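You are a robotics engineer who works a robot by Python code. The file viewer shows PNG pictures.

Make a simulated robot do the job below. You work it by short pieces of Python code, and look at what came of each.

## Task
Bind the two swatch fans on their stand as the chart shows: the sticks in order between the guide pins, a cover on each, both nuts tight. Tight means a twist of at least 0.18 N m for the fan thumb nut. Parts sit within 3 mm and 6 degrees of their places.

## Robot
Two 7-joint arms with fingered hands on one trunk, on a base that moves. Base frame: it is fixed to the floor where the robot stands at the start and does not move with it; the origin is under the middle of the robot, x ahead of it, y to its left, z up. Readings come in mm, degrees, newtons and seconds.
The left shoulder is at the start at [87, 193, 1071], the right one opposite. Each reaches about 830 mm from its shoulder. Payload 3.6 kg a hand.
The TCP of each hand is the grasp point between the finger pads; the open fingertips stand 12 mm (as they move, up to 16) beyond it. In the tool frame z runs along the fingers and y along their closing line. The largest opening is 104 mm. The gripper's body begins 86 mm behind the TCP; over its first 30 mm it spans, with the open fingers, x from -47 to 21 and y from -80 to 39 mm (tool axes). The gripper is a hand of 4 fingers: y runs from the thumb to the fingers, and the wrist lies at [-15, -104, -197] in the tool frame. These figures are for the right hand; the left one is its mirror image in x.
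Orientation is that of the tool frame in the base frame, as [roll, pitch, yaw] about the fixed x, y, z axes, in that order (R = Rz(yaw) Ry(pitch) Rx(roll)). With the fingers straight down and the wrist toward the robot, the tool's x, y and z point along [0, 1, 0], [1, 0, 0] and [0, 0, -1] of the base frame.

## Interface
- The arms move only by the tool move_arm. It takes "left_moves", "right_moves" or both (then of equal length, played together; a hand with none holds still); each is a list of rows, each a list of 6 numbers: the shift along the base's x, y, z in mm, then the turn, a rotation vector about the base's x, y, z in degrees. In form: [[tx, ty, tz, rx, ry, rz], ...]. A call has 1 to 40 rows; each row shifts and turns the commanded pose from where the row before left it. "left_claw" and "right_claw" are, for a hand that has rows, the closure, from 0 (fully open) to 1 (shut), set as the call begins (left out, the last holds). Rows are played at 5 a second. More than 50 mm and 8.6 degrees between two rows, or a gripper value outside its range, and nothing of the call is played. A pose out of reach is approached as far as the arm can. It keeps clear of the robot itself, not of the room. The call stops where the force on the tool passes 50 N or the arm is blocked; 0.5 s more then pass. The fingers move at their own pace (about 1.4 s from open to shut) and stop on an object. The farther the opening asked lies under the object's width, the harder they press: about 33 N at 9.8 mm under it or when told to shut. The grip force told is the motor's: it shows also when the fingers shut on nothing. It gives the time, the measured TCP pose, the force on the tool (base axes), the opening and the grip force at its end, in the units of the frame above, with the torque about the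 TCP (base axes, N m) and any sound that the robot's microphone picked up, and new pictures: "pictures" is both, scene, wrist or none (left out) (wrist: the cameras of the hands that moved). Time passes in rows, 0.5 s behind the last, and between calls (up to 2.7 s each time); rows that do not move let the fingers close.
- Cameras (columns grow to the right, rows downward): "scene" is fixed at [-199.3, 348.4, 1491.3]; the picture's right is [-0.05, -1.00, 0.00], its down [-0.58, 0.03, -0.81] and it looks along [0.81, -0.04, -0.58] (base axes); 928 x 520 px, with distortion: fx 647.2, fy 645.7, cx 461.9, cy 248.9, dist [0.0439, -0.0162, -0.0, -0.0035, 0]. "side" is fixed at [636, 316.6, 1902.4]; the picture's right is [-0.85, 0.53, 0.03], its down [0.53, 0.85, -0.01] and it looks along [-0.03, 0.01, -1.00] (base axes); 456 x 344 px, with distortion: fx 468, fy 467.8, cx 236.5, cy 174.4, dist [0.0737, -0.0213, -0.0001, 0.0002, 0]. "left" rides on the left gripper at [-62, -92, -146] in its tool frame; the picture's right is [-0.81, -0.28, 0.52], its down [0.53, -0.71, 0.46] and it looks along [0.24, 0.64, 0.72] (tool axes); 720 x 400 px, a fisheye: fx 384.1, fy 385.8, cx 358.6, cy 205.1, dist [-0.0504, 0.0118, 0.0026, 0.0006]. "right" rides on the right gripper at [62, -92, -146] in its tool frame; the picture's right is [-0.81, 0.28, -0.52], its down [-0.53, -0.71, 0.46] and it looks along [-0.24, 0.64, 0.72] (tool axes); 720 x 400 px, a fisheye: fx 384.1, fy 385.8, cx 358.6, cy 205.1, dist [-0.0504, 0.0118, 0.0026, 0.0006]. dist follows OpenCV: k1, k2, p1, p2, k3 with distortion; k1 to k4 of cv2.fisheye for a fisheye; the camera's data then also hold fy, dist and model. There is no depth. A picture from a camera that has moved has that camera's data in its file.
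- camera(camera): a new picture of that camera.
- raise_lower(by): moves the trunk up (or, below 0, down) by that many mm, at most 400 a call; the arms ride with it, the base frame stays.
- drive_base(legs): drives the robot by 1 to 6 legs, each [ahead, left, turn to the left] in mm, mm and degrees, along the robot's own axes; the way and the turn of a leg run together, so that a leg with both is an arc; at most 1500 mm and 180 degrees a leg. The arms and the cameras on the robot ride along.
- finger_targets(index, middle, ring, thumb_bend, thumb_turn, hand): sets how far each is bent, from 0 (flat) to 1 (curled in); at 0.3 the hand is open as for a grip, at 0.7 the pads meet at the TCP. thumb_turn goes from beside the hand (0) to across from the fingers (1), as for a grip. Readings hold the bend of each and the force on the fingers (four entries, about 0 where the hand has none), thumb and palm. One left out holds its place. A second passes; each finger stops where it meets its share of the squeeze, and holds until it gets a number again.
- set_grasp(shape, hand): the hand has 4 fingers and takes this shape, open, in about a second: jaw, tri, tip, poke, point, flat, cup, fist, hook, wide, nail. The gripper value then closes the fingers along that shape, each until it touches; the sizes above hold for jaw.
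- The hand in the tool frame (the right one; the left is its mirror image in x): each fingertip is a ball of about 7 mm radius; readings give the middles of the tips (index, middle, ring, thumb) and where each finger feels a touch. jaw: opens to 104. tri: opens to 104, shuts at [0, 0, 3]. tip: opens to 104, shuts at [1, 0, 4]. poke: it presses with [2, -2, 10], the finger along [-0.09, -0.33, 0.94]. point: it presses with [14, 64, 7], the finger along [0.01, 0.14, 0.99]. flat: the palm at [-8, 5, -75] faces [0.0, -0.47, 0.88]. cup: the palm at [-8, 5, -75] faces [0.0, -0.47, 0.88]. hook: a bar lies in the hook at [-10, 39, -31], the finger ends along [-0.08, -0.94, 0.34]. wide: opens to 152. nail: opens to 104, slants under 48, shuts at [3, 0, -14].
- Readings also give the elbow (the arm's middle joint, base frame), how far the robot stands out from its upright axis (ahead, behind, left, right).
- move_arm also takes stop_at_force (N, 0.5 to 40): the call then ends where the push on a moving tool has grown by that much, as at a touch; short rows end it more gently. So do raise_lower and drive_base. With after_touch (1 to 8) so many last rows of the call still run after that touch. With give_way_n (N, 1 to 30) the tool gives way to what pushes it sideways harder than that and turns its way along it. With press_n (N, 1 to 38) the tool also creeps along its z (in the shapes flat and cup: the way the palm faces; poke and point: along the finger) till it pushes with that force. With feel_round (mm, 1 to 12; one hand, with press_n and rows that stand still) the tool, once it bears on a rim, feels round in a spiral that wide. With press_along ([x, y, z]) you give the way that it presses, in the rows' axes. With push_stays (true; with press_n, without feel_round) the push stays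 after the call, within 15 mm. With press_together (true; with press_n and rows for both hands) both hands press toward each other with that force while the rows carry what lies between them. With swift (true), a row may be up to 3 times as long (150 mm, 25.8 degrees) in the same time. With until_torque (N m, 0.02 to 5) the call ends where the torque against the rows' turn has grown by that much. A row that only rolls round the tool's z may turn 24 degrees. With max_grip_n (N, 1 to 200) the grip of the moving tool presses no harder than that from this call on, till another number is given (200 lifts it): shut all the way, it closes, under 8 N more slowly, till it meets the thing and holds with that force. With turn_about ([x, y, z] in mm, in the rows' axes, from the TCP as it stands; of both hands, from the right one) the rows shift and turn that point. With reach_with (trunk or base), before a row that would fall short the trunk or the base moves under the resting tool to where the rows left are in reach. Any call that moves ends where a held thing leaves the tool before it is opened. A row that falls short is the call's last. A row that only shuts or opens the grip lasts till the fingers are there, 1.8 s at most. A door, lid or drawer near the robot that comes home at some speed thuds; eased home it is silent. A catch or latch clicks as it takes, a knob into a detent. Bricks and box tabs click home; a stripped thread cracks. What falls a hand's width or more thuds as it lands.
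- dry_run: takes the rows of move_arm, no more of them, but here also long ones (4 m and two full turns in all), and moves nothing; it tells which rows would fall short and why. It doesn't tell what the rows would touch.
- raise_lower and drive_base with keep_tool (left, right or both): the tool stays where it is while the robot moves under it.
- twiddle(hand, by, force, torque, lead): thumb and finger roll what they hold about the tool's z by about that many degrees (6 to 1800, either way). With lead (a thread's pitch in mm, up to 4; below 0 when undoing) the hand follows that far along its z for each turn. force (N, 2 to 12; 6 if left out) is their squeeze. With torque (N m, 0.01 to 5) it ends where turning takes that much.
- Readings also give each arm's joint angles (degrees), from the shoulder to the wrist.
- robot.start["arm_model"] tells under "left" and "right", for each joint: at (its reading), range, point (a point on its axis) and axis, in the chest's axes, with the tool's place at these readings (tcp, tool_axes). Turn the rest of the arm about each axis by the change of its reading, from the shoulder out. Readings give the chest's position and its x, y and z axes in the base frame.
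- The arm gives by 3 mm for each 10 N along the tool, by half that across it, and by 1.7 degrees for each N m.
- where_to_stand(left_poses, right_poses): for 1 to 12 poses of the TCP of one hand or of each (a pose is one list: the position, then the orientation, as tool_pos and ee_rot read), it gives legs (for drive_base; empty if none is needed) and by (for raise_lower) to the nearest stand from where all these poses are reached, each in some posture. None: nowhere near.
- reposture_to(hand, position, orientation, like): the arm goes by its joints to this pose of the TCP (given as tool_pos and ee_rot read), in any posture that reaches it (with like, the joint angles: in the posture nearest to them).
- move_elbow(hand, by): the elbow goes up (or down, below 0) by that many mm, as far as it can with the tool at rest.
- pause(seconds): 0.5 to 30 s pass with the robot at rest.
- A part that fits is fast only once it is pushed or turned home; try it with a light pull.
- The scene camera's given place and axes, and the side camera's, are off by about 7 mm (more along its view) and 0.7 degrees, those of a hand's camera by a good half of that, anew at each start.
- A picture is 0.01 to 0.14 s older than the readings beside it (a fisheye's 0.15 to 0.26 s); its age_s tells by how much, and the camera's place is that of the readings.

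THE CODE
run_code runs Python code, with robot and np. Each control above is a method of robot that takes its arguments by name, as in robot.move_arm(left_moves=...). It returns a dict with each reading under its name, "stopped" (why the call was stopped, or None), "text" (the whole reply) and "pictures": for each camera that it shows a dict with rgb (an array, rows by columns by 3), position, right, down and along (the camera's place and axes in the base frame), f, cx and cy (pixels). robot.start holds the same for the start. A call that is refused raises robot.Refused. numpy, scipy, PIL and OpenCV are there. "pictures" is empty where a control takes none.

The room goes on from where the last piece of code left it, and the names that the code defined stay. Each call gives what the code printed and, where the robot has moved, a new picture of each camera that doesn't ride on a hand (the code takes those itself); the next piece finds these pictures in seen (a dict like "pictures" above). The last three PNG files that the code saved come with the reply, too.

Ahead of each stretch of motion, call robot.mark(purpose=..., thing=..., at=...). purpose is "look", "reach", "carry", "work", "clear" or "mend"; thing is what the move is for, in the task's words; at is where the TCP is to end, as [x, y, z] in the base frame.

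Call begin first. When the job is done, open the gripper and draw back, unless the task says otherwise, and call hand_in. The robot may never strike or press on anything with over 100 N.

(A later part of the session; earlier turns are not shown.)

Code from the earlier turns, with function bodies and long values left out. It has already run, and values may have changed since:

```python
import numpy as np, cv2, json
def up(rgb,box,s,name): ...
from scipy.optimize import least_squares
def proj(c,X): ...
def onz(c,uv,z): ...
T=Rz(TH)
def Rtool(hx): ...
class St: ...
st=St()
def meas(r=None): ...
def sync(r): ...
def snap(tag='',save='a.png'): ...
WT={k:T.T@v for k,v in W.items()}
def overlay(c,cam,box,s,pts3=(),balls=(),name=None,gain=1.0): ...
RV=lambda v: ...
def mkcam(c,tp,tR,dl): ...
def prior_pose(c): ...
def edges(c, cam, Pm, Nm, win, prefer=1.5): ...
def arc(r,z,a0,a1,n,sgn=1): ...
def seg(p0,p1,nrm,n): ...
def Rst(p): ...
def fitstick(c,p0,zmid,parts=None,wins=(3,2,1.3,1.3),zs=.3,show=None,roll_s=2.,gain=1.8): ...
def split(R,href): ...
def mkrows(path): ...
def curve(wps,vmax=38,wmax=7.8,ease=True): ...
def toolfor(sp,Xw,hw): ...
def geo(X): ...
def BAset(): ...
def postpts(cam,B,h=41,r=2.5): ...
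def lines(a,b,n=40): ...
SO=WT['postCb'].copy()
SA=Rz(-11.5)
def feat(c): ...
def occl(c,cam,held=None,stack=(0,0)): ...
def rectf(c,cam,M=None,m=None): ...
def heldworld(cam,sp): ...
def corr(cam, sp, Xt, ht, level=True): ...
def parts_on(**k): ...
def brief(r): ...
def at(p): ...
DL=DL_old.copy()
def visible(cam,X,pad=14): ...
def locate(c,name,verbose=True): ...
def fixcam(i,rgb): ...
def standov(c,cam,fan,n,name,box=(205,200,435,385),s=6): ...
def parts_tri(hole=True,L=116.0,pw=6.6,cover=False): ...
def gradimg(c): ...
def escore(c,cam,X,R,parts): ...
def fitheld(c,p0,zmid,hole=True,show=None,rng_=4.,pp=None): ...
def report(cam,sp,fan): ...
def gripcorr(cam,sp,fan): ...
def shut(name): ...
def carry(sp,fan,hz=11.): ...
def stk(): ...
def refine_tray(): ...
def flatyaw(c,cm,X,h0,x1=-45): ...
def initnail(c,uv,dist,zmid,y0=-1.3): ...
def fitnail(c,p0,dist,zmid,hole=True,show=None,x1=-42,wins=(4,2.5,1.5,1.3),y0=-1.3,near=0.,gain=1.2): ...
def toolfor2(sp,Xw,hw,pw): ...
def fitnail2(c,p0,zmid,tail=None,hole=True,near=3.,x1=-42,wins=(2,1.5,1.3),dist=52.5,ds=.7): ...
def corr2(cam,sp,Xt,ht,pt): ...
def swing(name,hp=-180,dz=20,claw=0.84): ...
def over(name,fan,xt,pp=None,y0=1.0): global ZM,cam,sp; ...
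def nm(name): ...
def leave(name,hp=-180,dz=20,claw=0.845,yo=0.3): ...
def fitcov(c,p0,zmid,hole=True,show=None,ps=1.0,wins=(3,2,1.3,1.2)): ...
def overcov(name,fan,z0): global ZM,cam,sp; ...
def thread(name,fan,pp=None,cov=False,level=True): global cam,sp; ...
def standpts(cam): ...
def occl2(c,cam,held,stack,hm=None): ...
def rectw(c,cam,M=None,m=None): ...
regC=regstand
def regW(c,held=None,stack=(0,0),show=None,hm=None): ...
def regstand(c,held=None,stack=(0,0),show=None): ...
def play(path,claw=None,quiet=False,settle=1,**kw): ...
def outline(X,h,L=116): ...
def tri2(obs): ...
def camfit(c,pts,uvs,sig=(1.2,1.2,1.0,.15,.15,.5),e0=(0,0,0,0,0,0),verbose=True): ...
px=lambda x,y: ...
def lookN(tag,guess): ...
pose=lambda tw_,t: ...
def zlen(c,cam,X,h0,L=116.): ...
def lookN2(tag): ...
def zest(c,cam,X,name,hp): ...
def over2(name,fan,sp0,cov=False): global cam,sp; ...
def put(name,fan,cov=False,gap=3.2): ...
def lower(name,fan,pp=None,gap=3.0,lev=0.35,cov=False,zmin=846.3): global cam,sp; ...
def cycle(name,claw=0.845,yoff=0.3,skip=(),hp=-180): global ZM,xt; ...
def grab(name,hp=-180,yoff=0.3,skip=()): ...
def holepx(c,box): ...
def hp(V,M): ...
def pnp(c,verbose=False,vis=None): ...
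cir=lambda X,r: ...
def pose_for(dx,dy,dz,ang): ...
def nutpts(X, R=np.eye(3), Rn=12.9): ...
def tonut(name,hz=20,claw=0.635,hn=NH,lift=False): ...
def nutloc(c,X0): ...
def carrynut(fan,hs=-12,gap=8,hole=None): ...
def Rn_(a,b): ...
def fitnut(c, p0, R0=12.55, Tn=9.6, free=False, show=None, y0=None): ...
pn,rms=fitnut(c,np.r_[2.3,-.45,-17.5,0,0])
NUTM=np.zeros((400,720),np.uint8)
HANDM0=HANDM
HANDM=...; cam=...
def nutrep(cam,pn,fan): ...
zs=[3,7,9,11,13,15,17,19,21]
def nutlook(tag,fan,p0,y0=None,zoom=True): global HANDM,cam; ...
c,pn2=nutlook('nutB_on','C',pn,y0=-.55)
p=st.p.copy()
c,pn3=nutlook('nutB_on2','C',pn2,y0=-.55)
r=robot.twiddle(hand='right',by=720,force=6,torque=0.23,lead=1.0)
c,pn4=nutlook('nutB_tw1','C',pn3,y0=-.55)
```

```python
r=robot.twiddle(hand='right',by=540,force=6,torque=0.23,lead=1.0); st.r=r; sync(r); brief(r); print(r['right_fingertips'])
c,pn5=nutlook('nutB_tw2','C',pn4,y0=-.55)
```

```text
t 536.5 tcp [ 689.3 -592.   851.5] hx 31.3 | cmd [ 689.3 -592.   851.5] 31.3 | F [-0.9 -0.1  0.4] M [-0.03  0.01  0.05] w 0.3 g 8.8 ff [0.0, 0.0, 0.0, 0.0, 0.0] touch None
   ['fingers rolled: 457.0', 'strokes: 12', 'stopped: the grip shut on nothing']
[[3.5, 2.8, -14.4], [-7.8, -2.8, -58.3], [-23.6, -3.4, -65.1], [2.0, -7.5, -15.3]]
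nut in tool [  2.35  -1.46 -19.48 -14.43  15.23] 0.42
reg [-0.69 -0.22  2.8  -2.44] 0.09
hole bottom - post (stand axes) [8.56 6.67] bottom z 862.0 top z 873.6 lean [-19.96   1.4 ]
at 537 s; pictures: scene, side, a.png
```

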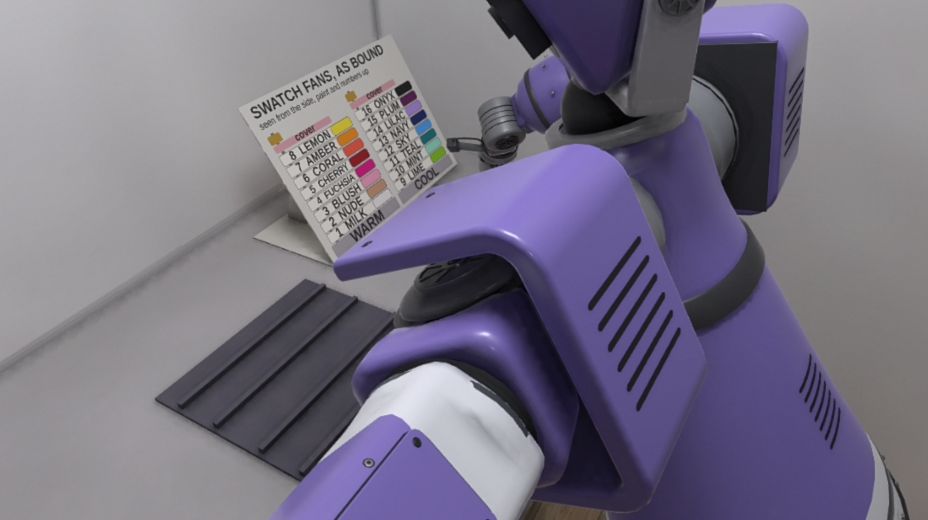

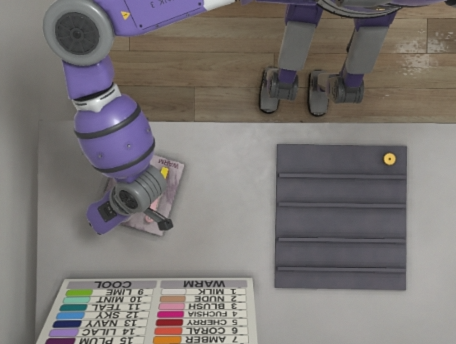

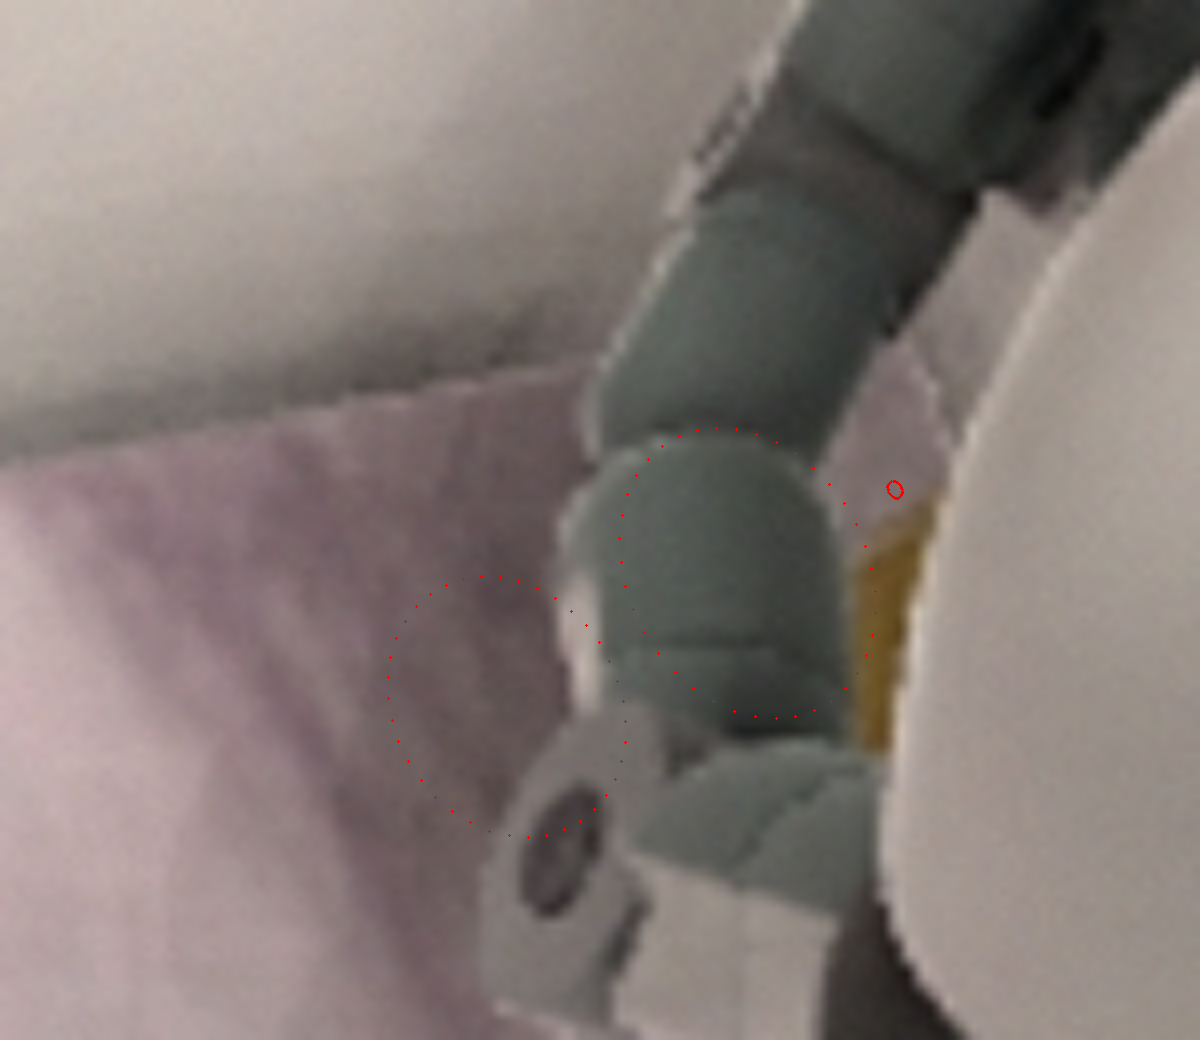

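```python
print(r['text'])
c=snap('nutB_lost','a.png')
q=robot.camera(camera='side')['pictures']['side']; up(q['rgb'],(70,130,210,260),8,'b.png')
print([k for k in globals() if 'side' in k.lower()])
```

```text
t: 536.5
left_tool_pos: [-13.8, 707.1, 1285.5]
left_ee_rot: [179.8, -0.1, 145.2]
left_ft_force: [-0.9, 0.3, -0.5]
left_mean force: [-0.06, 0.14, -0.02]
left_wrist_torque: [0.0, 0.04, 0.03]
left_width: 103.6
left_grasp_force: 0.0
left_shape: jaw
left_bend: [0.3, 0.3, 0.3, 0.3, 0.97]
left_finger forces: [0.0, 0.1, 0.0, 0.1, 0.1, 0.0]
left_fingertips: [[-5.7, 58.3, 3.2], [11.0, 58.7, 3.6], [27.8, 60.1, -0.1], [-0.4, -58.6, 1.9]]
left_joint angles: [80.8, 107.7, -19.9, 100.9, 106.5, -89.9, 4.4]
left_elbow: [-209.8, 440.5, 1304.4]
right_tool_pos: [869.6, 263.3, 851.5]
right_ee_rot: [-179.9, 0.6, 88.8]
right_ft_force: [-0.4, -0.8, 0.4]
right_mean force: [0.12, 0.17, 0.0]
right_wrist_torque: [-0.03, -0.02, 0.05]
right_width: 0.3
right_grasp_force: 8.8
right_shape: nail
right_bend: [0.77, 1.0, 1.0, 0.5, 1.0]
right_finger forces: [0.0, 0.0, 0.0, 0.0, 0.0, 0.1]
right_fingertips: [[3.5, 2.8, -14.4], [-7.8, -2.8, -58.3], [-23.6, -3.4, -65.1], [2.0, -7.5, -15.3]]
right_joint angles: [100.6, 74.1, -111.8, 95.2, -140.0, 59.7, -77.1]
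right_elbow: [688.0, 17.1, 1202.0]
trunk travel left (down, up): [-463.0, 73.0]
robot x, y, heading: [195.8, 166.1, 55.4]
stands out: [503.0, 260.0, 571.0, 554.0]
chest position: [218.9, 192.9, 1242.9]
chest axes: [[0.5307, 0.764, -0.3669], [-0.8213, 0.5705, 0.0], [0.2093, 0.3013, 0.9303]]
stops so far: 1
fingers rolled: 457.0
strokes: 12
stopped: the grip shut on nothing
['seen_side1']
at 537 s; pictures: a.png, b.png
```

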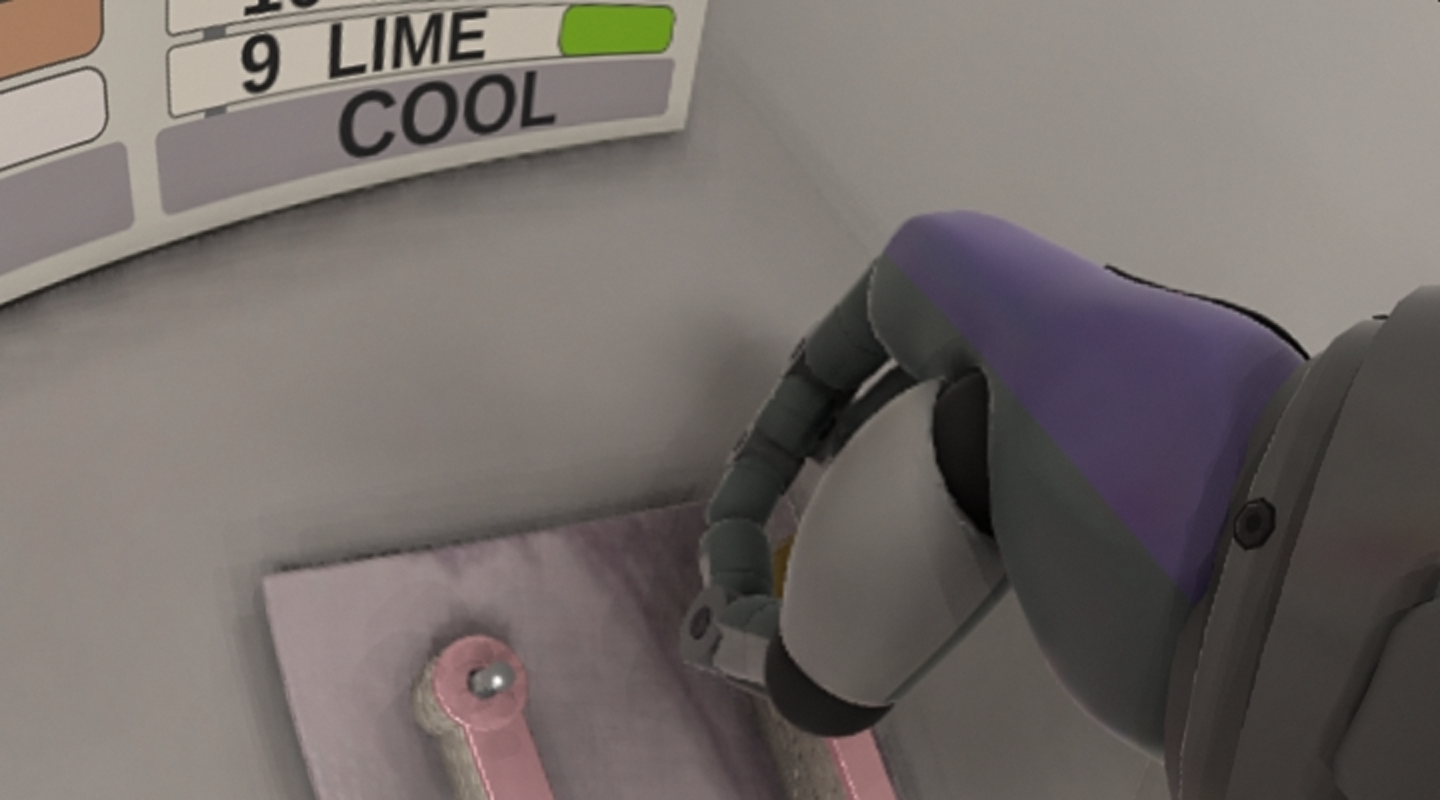

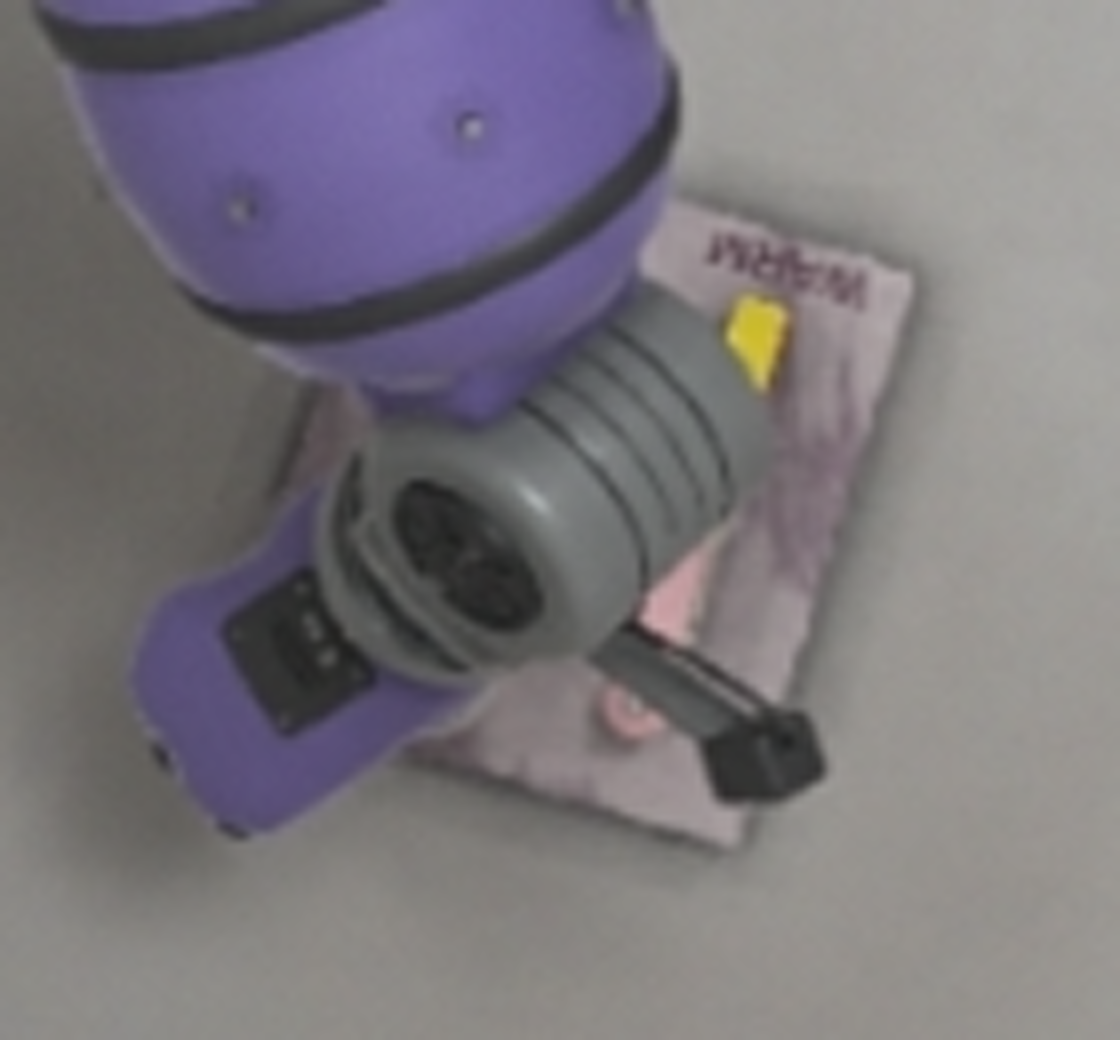

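```python
GS=np.zeros(3)  # stand's move: du,dv about postC, and turn
def Gmat(g=None):
    g=GS if g is None else g; Q=RV([0,0,g[2]]); piv=WT['postCb']; return Q,piv+np.r_[g[:2],0]-Q@piv
def toold(c,g=None):
    Q,t_=Gmat(g); o=dict(c); o['tp']=Q.T@(c['tp']-t_); o['tR']=Q.T@c['tR']; o['position']=Q.T@(c['position']-t_)
    for k in('right','down','along'): o[k]=Q.T@c[k]
    return o
def camold(c,g=None):
    o=toold(c,g); return mkcam(o,*prior_pose(o),DL)
corner=SO+SA@np.array([34,115,0]); 
P3=np.array([corner,WT['postWt']*[1,1,0]+[0,0,859],WT['postWt']]); U=np.array([[132,288.3],[240,341],[246,340]])
edge=np.array([[345,251.5]])
def f(g):
    cm=camold(c,g); r1=(proj(cm,P3)-U).ravel()
    X=onz(cm,edge[0],830.2); return np.r_[r1,((SA.T@(np.ravel(X)-SO))[0]-34)*1.7]
s=least_squares(f,[0,0,0]); print(s.x,s.fun)
g1=s.x; cm=camold(c,g1)
box=np.array([SO+SA@np.array([x,y,0]) for x,y in [(34,y) for y in np.linspace(-33,115,50)]+[(x,115) for x in np.linspace(-134,34,50)]+[(x,-33) for x in np.linspace(-134,34,50)]])
overlay(c,cm,(110,220,470,400),4,pts3=[box,cir(WT['postWt']-[0,0,11.9],9.05),cir(WT['postWb'],9.05),cir(WT['postCt'],12.9),cir(WT['postCt']-[0,0,8.3],12.9),np.array([WT['postCt']-[0,0,11.9]+SA@np.array([-x,y,0]) for x in range(10,80,2) for y in(-6,6)]),np.array([WT['postWt']-[0,0,11.9]+SA@np.array([-x,y,0]) for x in range(10,80,2) for y in(-6,6)])],name='a.png',gain=1.2)
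print('nut in tool',cm['tR'].T@(WT['postCt']-cm['tp']))
Q,t_=Gmat(g1); ctr=SO+SA@np.array([-50.3,41,0]); print('centre moved',Q@ctr+t_-ctr)
```

```text
[-14.27  -4.29  -4.85] [-1.12  0.29 -1.02  1.54  1.7  -2.13  0.65]
nut in tool [-20.57  -2.79 -19.37]
centre moved [-9.88 -1.    0.  ]
at 537 s; pictures: a.png
```

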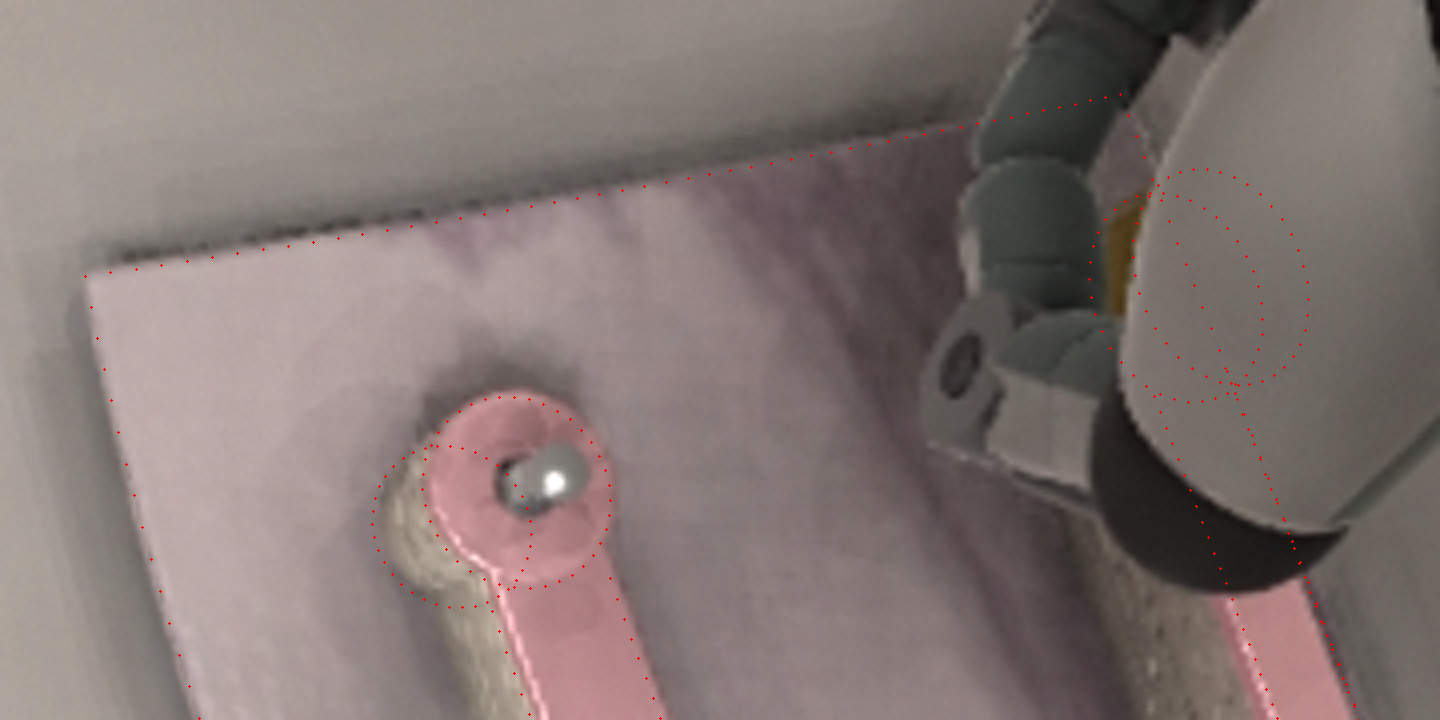

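```python
GS=g1.copy(); Q,t_=Gmat(); nutC=Q@WT['postCt']+t_; print(nutC)
HT=18
hov=nutC*[1,1,0]+[0,0,897]-Rtool(HT)@np.array([0,1.,0])
robot.mark(purpose='mend',thing='fan thumb nut of the cool fan',at=at(hov-[0,0,26]))
p0=st.p.copy(); h0=st.h; ex=Rtool(h0)[:,0]
path=curve([(p0+ex*1.5+[0,0,14],h0),(p0+ex*.5+[0,0,30],h0-2),(hov,HT)],vmax=16)
r=play(path,settle=0)
r=robot.set_grasp(shape='tri',hand='right'); st.r=r; brief(r); print(r['right_fingertips'])
c=snap('nutB_hov','b.png'); cm=camold(c)
overlay(c,cm,(110,220,470,400),4,pts3=[box,cir(WT['postWt']-[0,0,11.9],9.05),cir(WT['postWb'],9.05),cir(WT['postCt'],12.9),cir(WT['postCt']-[0,0,8.3],12.9)],name='a.png',gain=1.2);
```

```text
[ 670.54 -599.8   870.9 ]
t 537.8 tcp [ 669.1 -598.5  896. ] hx 18.2 | cmd [ 670.2 -598.8  897. ] 18.0 | F [ 0.1  0.6 -0.6] M [-0.01 -0.03  0.01] w 0.3 g 5.9 ff [0.0, 0.0, 0.0, 0.0, 0.0] touch None
t 538.7 tcp [ 669.1 -598.6  895.6] hx 18.3 | cmd [ 670.2 -598.8  897. ] 18.0 | F [ 1.1 -0.2  0.1] M [-0.01  0.    0.01] w 96.4 g 0.1 ff [0.0, 0.0, 0.0, 0.0, 0.0] touch None
[[7.9, 54.8, 4.2], [-8.0, 53.5, 4.4], [-24.6, -6.7, -56.4], [0.6, -58.1, 1.8]]
at 539 s; pictures: scene, side, b.png, a.png
```

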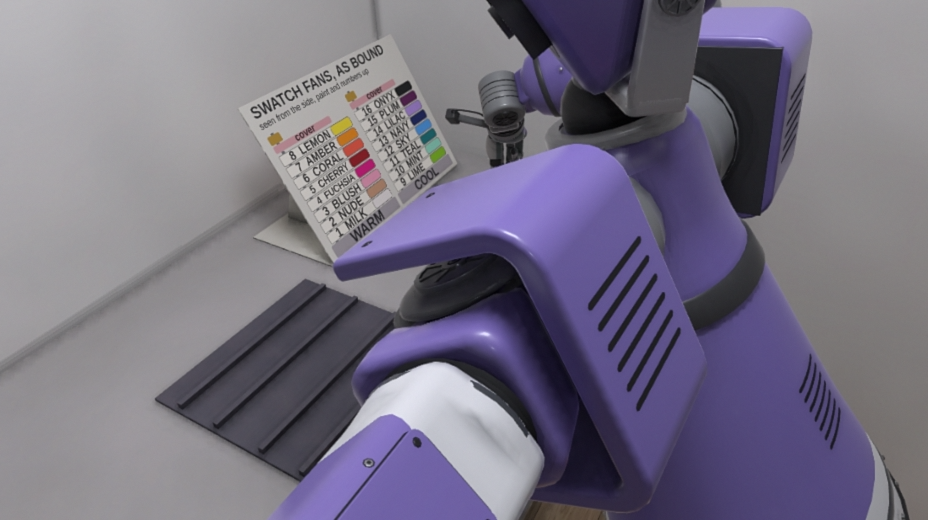

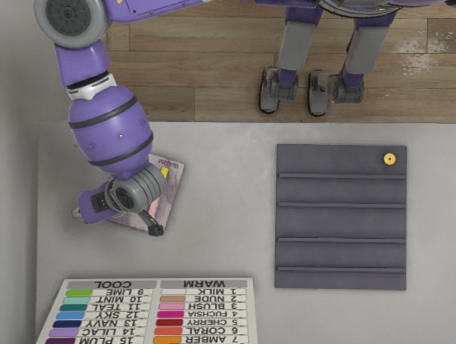

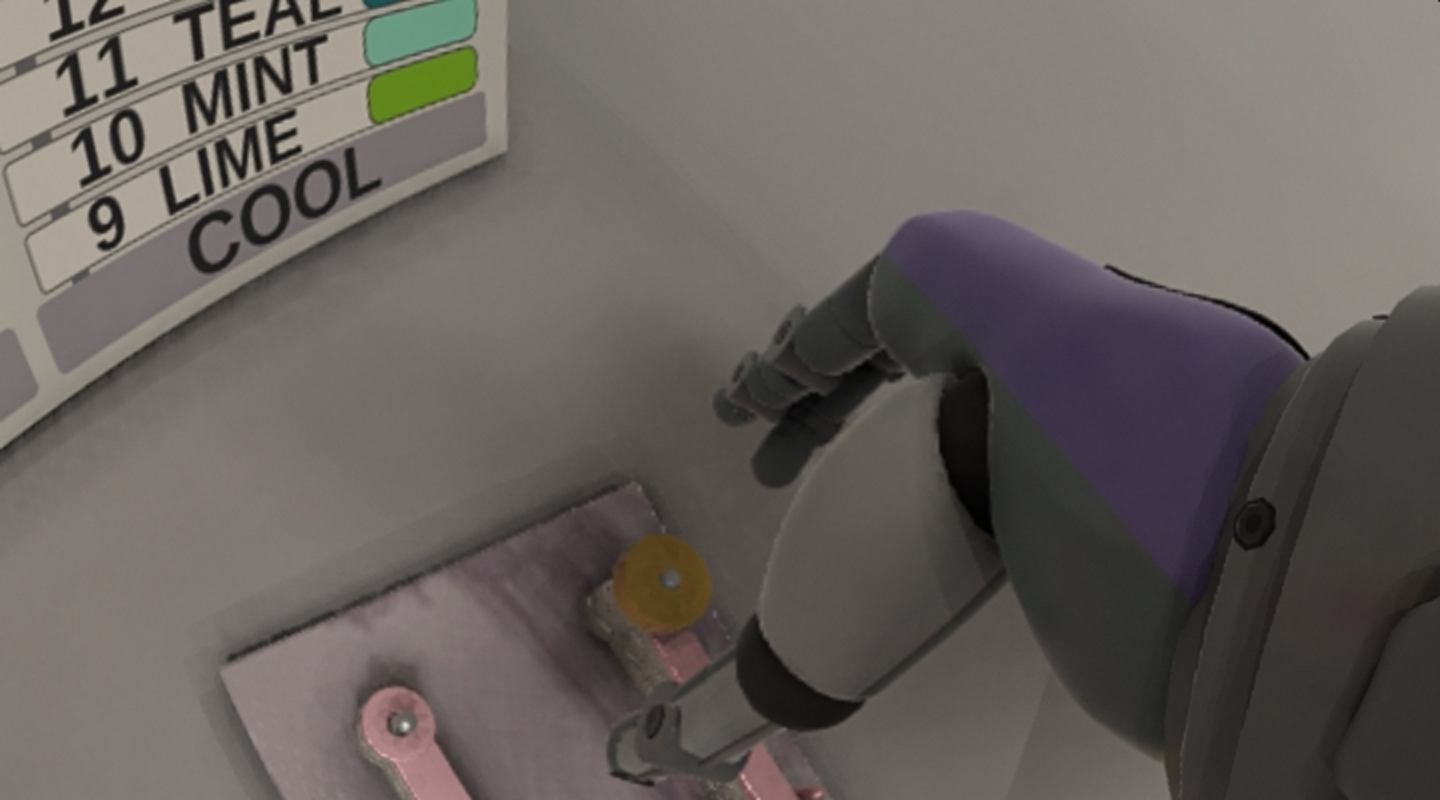

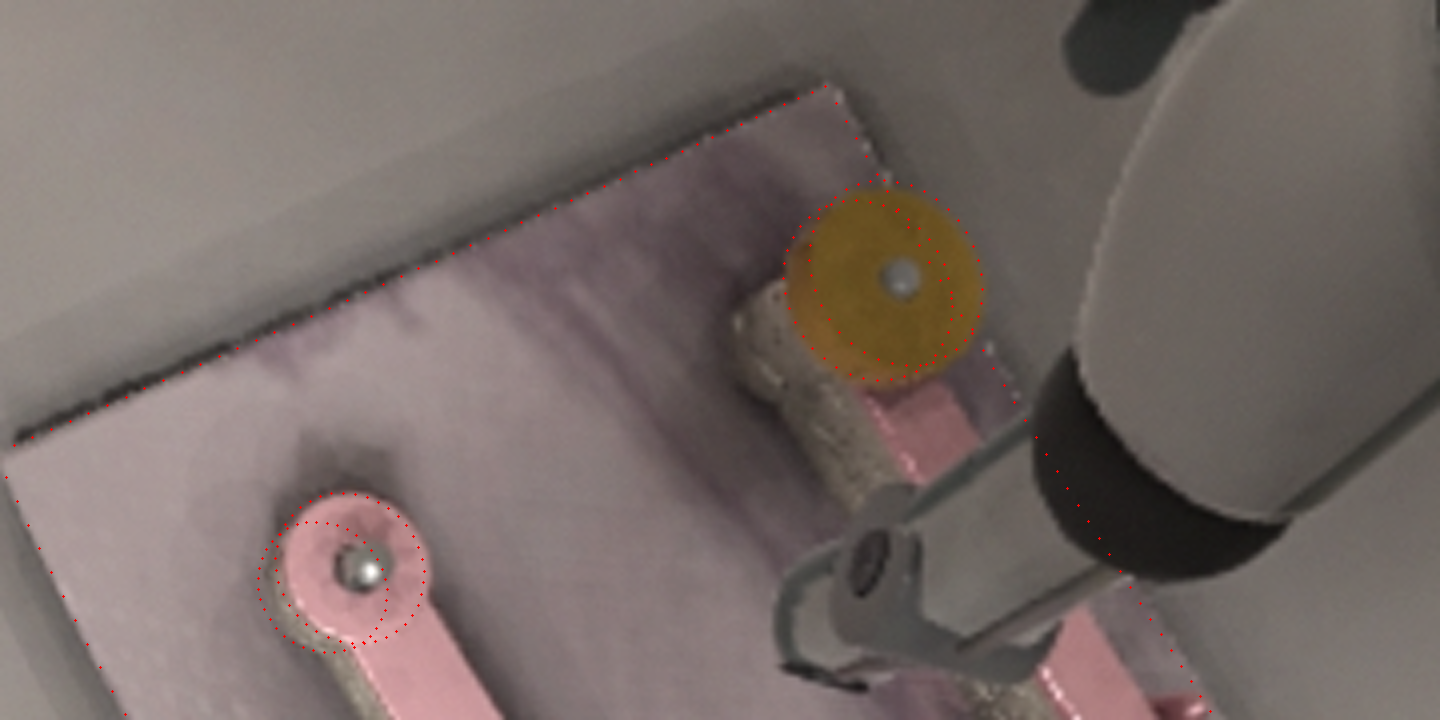

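```python
cam=mkcam(c,*prior_pose(c),DL)
Xn=np.ravel(onz(cam,np.array([334.8,289.1]),871.3)); print(Xn,cam['tR'].T@(Xn-cam['tp']),cam['tp'])
tp_m=meas()[0]
tgt=Xn*[1,1,0]+[0,0,871.0]-Rtool(HT)@np.array([0,.9,0]); d=tgt-cam['tp']; print(d)
assert np.linalg.norm(d[:2])<3
p=st.p+d
robot.mark(purpose='reach',thing='fan thumb nut of the cool fan',at=at(p))
r=play([(p+[0,0,z],HT) for z in (23,19,13,7,2.5,0,0)],claw=0.62,stop_at_force=3); print(r['right_fingertips'])
c=snap('nutB_tri',None); cam=mkcam(c,*prior_pose(c),DL)
overlay(c,cam,(270,190,450,370),6,pts3=[cir(Xn,12.9),cir(Xn-[0,0,8.3],12.9),cir(Xn,2.5)],name='a.png',gain=1.4); print(cam['tR'].T@(Xn-cam['tp']))
```

```text
[ 669.76 -599.12  871.3 ] [-0.04  0.93 24.54] [ 669.39 -598.24  895.83]
[  0.09  -0.03 -24.83]
t 540.6 tcp [ 669.5 -598.7  869.8] hx 18.3 | cmd [ 670.3 -598.9  872.2] 18.0 | F [ 0.1  0.2 -0.6] M [0.   0.01 0.02] w 39.7 g 0.0 ff [0.0, 0.0, 0.0, 0.0, 0.1] touch None
[[7.8, 27.2, 4.6], [-8.6, 26.9, 3.8], [-24.6, -6.7, -56.4], [-0.5, -28.1, 3.2]]
[-0.27  0.94 -1.04]
at 541 s; pictures: scene, side, a.png
```

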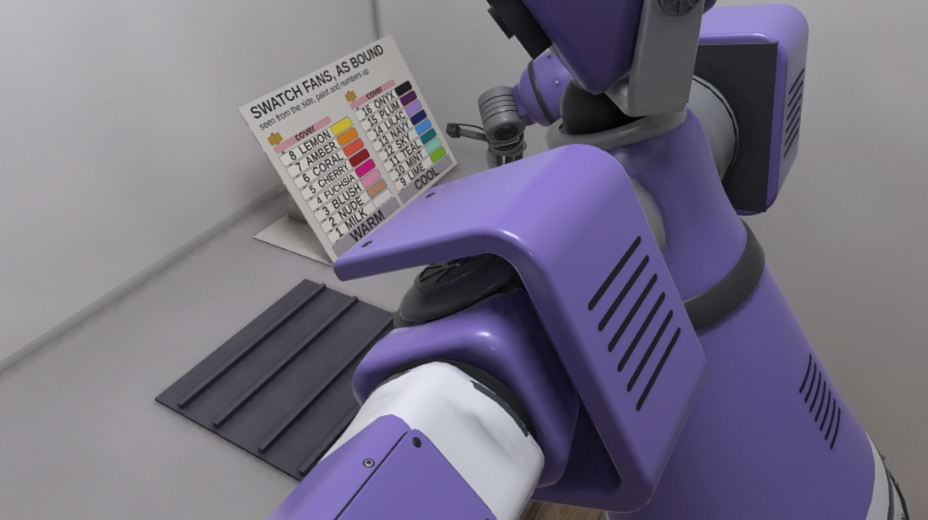

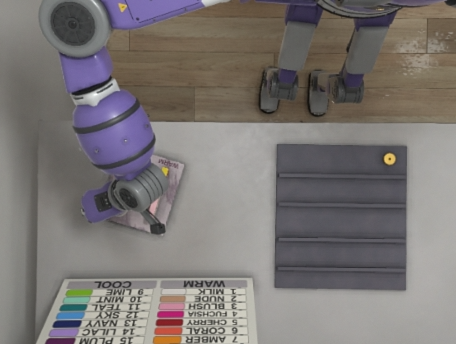

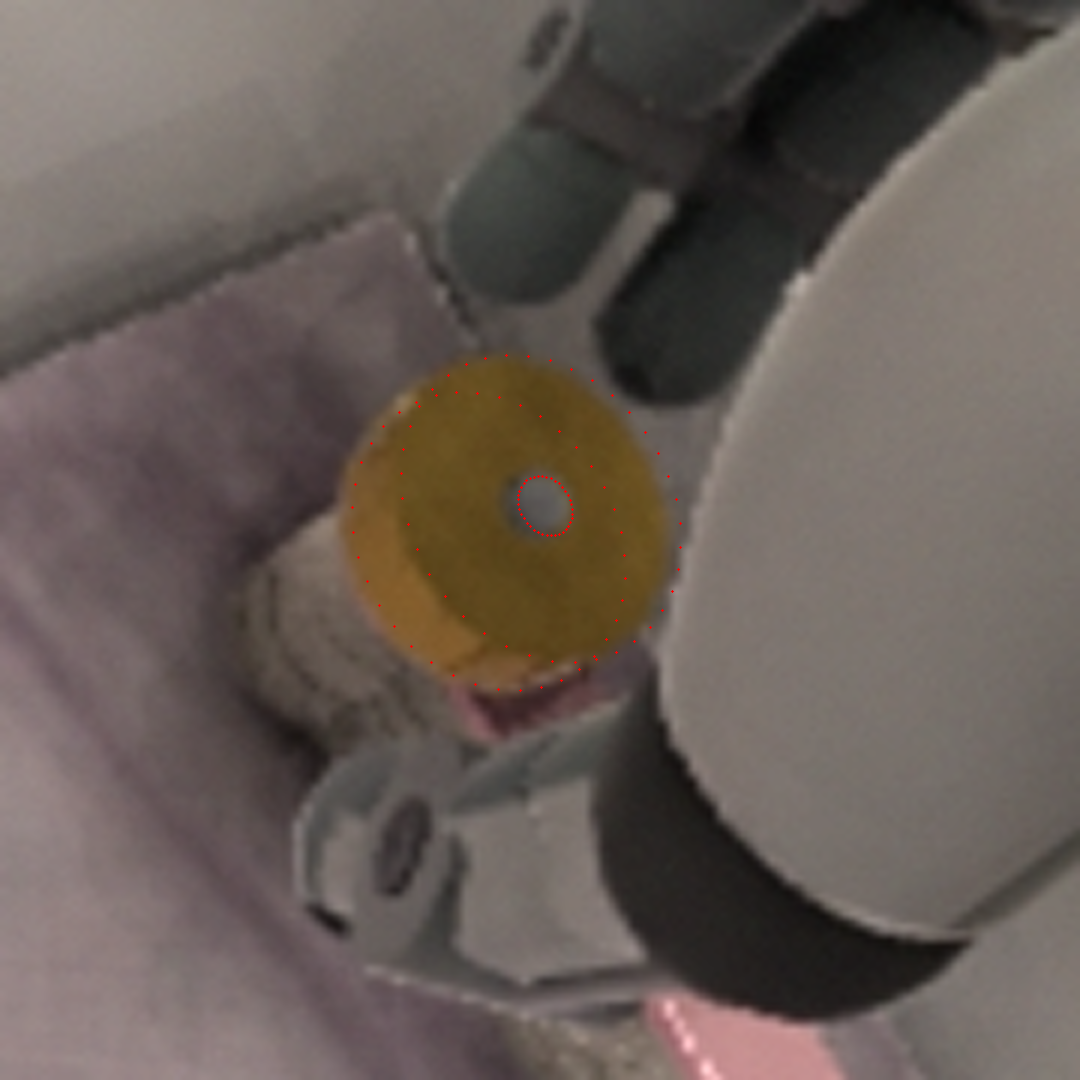

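```python
robot.mark(purpose='work',thing='fan thumb nut of the cool fan',at=at(st.p))
r=play([(st.p,HT)]*3,claw=1.0,max_grip_n=15); print(r['right_fingertips']); print([l for l in r['text'].split('\n') if 'allow' in l])
def torq(n=12):
    A=[]
    for i in range(n):
        q=robot.camera(camera='side')
        if 'right_wrist_torque' not in q: print(q.keys()); return None
        A.append(np.r_[T.T@np.array(q['right_ft_force']),T.T@np.array(q['right_wrist_torque']),q['t']])
    A=np.array(A); print('F',A[:,:3].mean(0).round(2),'M',A[:,3:6].mean(0).round(3),'sd',A[:,3:6].std(0).round(3),'t',A[0,6],A[-1,6]); return A.mean(0)
m0=torq()
c=snap('nutB_tri2',None); cam=mkcam(c,*prior_pose(c),DL)
overlay(c,cam,(270,190,450,370),6,pts3=[cir(Xn,12.9),cir(Xn-[0,0,8.3],12.9),cir(Xn,2.5)],name='a.png',gain=1.4);
```

```text
t 542.5 tcp [ 669.6 -598.8  869.9] hx 18.3 | cmd [ 670.3 -598.9  872.2] 18.0 | F [-1.1 -0.3 -1.3] M [-0.01 -0.01  0.04] w 16.3 g 11.5 ff [5.5, 4.2, 0.0, 0.1, 10.0] touch [[6.6, 12.0, 4.1], [-6.8, 11.2, 4.2], None, [0.0, -10.6, 3.0]]
[[9.2, 16.7, 4.3], [-9.3, 15.1, 4.3], [-25.6, -7.5, -64.1], [0.7, -17.6, 3.7]]
["right joints allow a turn about the tool's z of: [110.0, -60.0]"]
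dict_keys(['stopped', 'text', 'taken', 'pictures'])
at 543 s; pictures: scene, side, a.png
```

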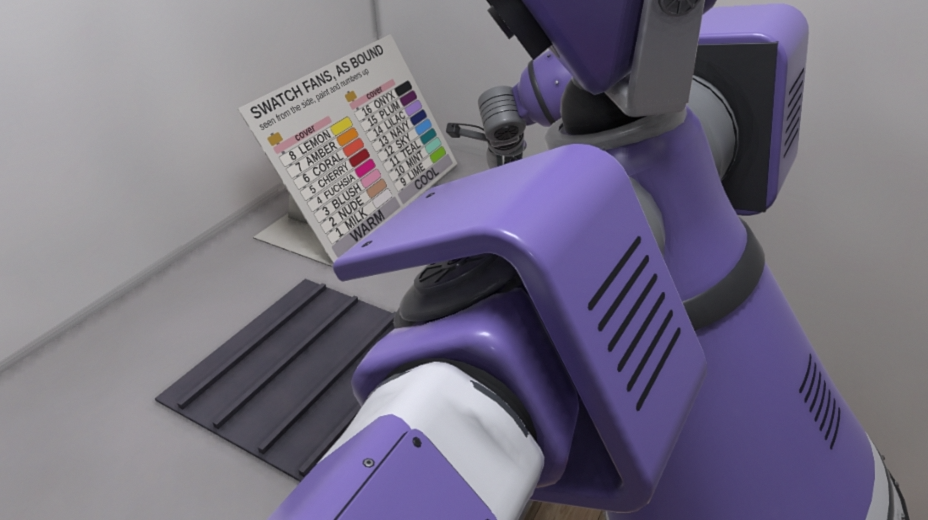

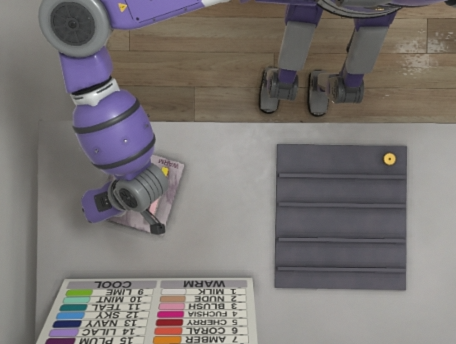

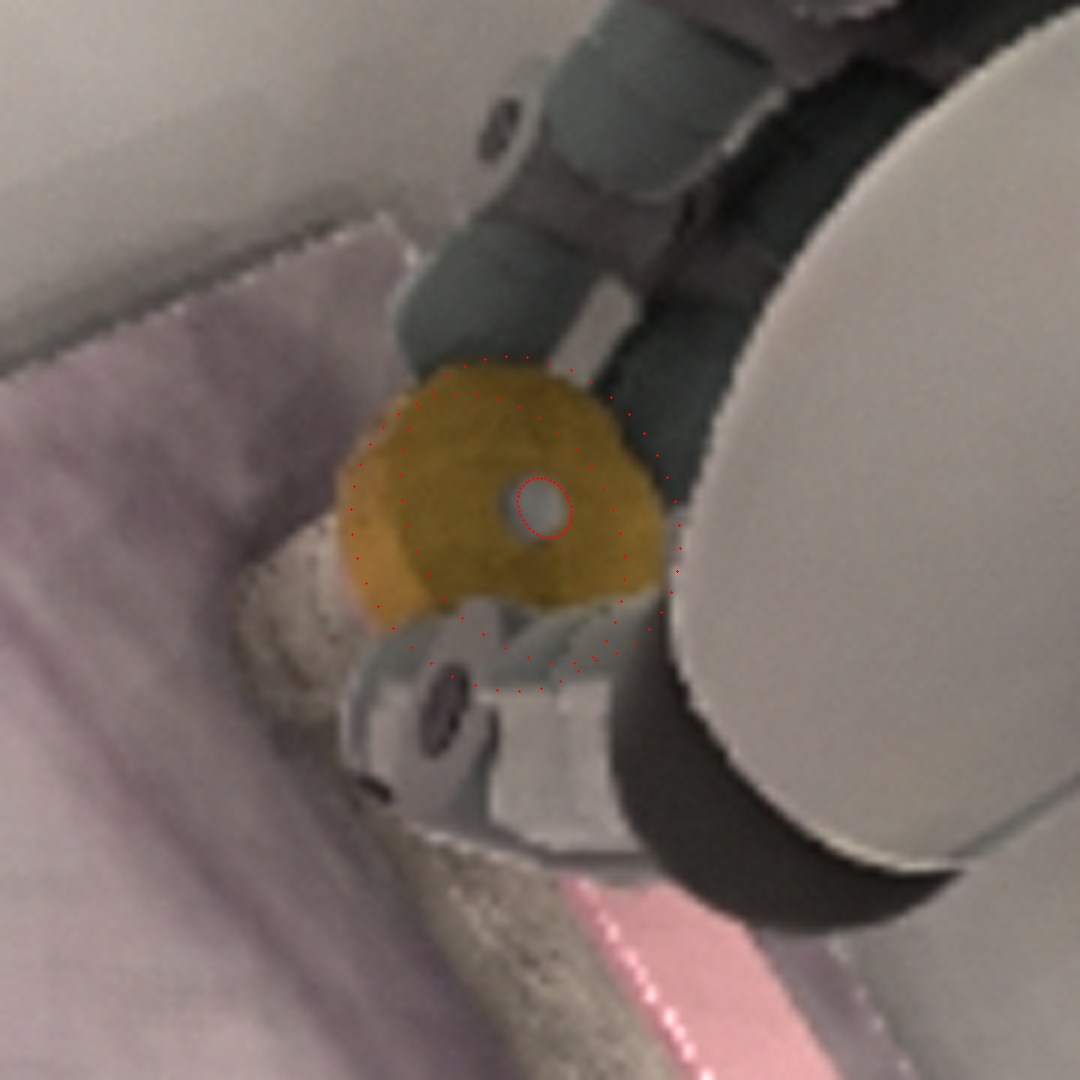

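```python
def standfit(c,g0,show=None):
    # stand pose from its edges in a wrist picture
    g=np.array(g0,float)
    for w in (8,4,2):
        cm=camold(c,g)
        parts=[seg(SO+SA@np.array([34,-30,0]),SO+SA@np.array([34,112,0]),SA[:,0],30),seg(SO+SA@np.array([31,115,0]),SO+SA@np.array([-60,115,0]),SA[:,1],16),seg(SO+SA@np.array([32,-33,0]),SO+SA@np.array([22,-33,0]),-SA[:,1],6)]
        Pm,Nn,Tt=[np.vstack([a[i] for a in parts]) for i in range(3)]; uv=proj(cm,Pm); ok=(uv[:,1]<392)&(uv[:,0]>8)&(uv[:,0]<338)
        Pm,Nn,Tt=Pm[ok],Nn[ok],Tt[ok]; q,n,gr=edges(c,cm,Pm,(Nn,Tt),w); wt=np.clip(gr/10,0,1); ga=g.copy()
        s=least_squares(lambda g:np.r_[wt*((proj(camold(c,g),Pm)-q)*n).sum(1)/.4,(g[:2]-np.array(g0)[:2])/2],g,loss='soft_l1'); g=s.x
    if show: overlay(c,camold(c,g),(110,200,470,400),4,pts3=[box,cir(WT['postWt']-[0,0,11.9],9.05),cir(WT['postCt'],12.9)],name=show,gain=1.3)
    return g
print('before',standfit(c,GS))
def turn(deg,step=3,tq=0.24,cen=(0,.9,0),**kw):
    n=int(round(abs(deg)/step)); X=st.p+st.R@np.array(cen); h0=st.h
    path=[(X-Rtool(h0-deg*(i+1)/n)@np.array(cen),h0-deg*(i+1)/n) for i in range(n)]
    rows,p,R=mkrows(path); off=meas()[0]-st.p; hm=np.degrees(np.arctan2(meas()[1][1,0],meas()[1][0,0]))-h0
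    r=robot.move_arm(right_moves=rows,until_torque=tq,**kw); st.r=r
    if r['stopped']:
        Rm=meas()[1]; h=np.degrees(np.arctan2(Rm[1,0],Rm[0,0]))-hm; st.h=h; st.R=Rtool(h); st.p=X-st.R@np.array(cen)
    else: st.p,st.R,st.h=p,R,path[-1][1]
    brief(r); print(r['right_fingertips']); return r
r=turn(15)
c=snap('nutB_t1',None); print('after',standfit(c,GS,'a.png'))
```

```text
before [-13.64  -3.77  -4.75]
t 544.0 tcp [ 669.3 -598.6  869.9] hx 3.3 | cmd [ 670.6 -598.8  872.2] 3.0 | F [0.1 1.3 0. ] M [-0.04  0.    0.14] w 16.6 g 14.9 ff [7.5, 5.6, 0.1, 0.1, 13.6] touch [[8.0, 10.5, 3.3], [-6.8, 10.2, 4.3], None, [0.0, -11.6, 2.1]]
[[9.6, 14.9, 3.8], [-8.9, 14.3, 3.9], [-25.5, -5.6, -66.5], [-2.0, -16.2, 2.1]]
after [-13.75  -6.53  -5.11]
at 544 s; pictures: scene, side, a.png
```

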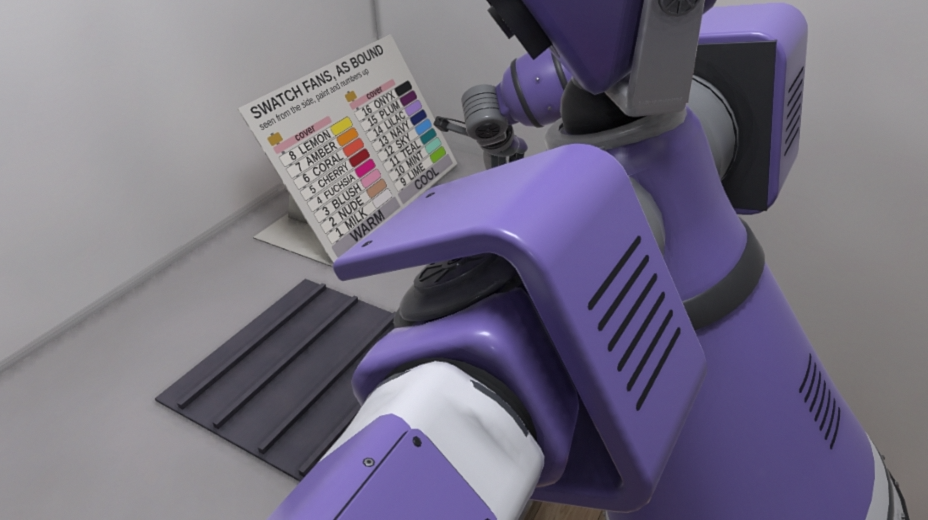

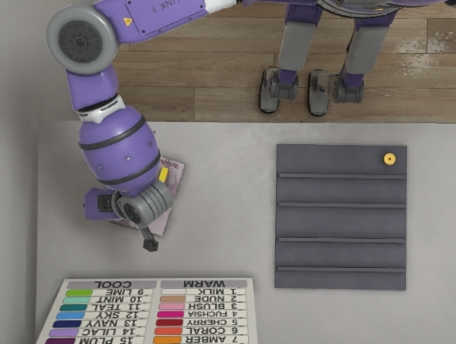

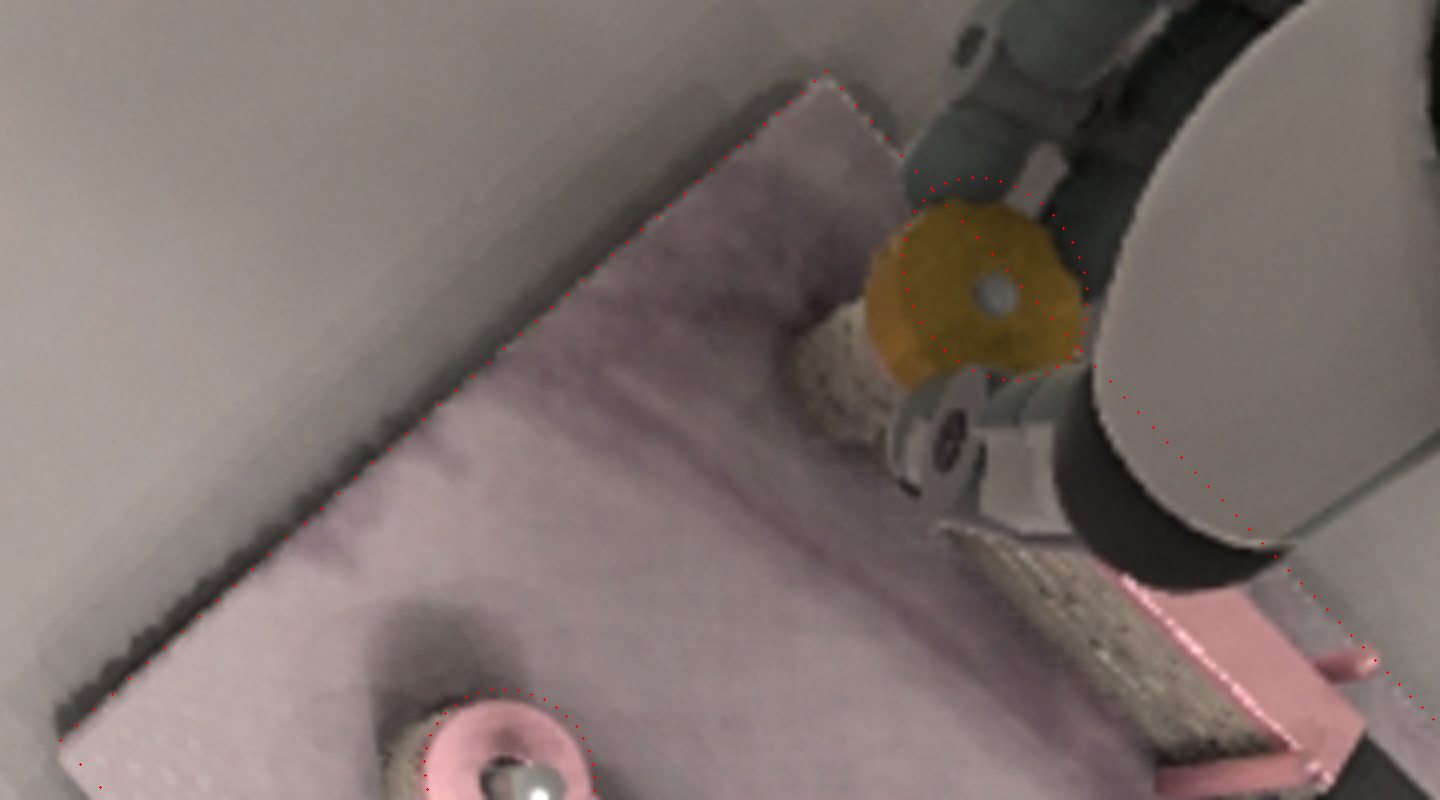

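```python
r=turn(15,tq=0.11)
c=snap('nutB_t2',None); print('after',standfit(c,GS,'a.png'))
```

```text
t 545.7 tcp [ 669.1 -598.5  870.1] hx -11.6 | cmd [ 670.8 -598.9  872.2] -12.0 | F [-1.7 -0.1 -1. ] M [-0.02 -0.04  0.17] w 16.1 g 14.7 ff [9.3, 5.4, 0.1, 0.0, 15.3] touch [[6.4, 11.4, 4.2], [-6.6, 11.0, 3.8], None, [1.0, -11.4, 3.0]]
[[7.8, 15.7, 3.7], [-8.9, 14.3, 3.9], [-25.5, -5.6, -66.5], [-0.8, -17.4, 2.6]]
after [-13.43  -5.58  -4.85]
at 546 s; pictures: scene, side, a.png
```

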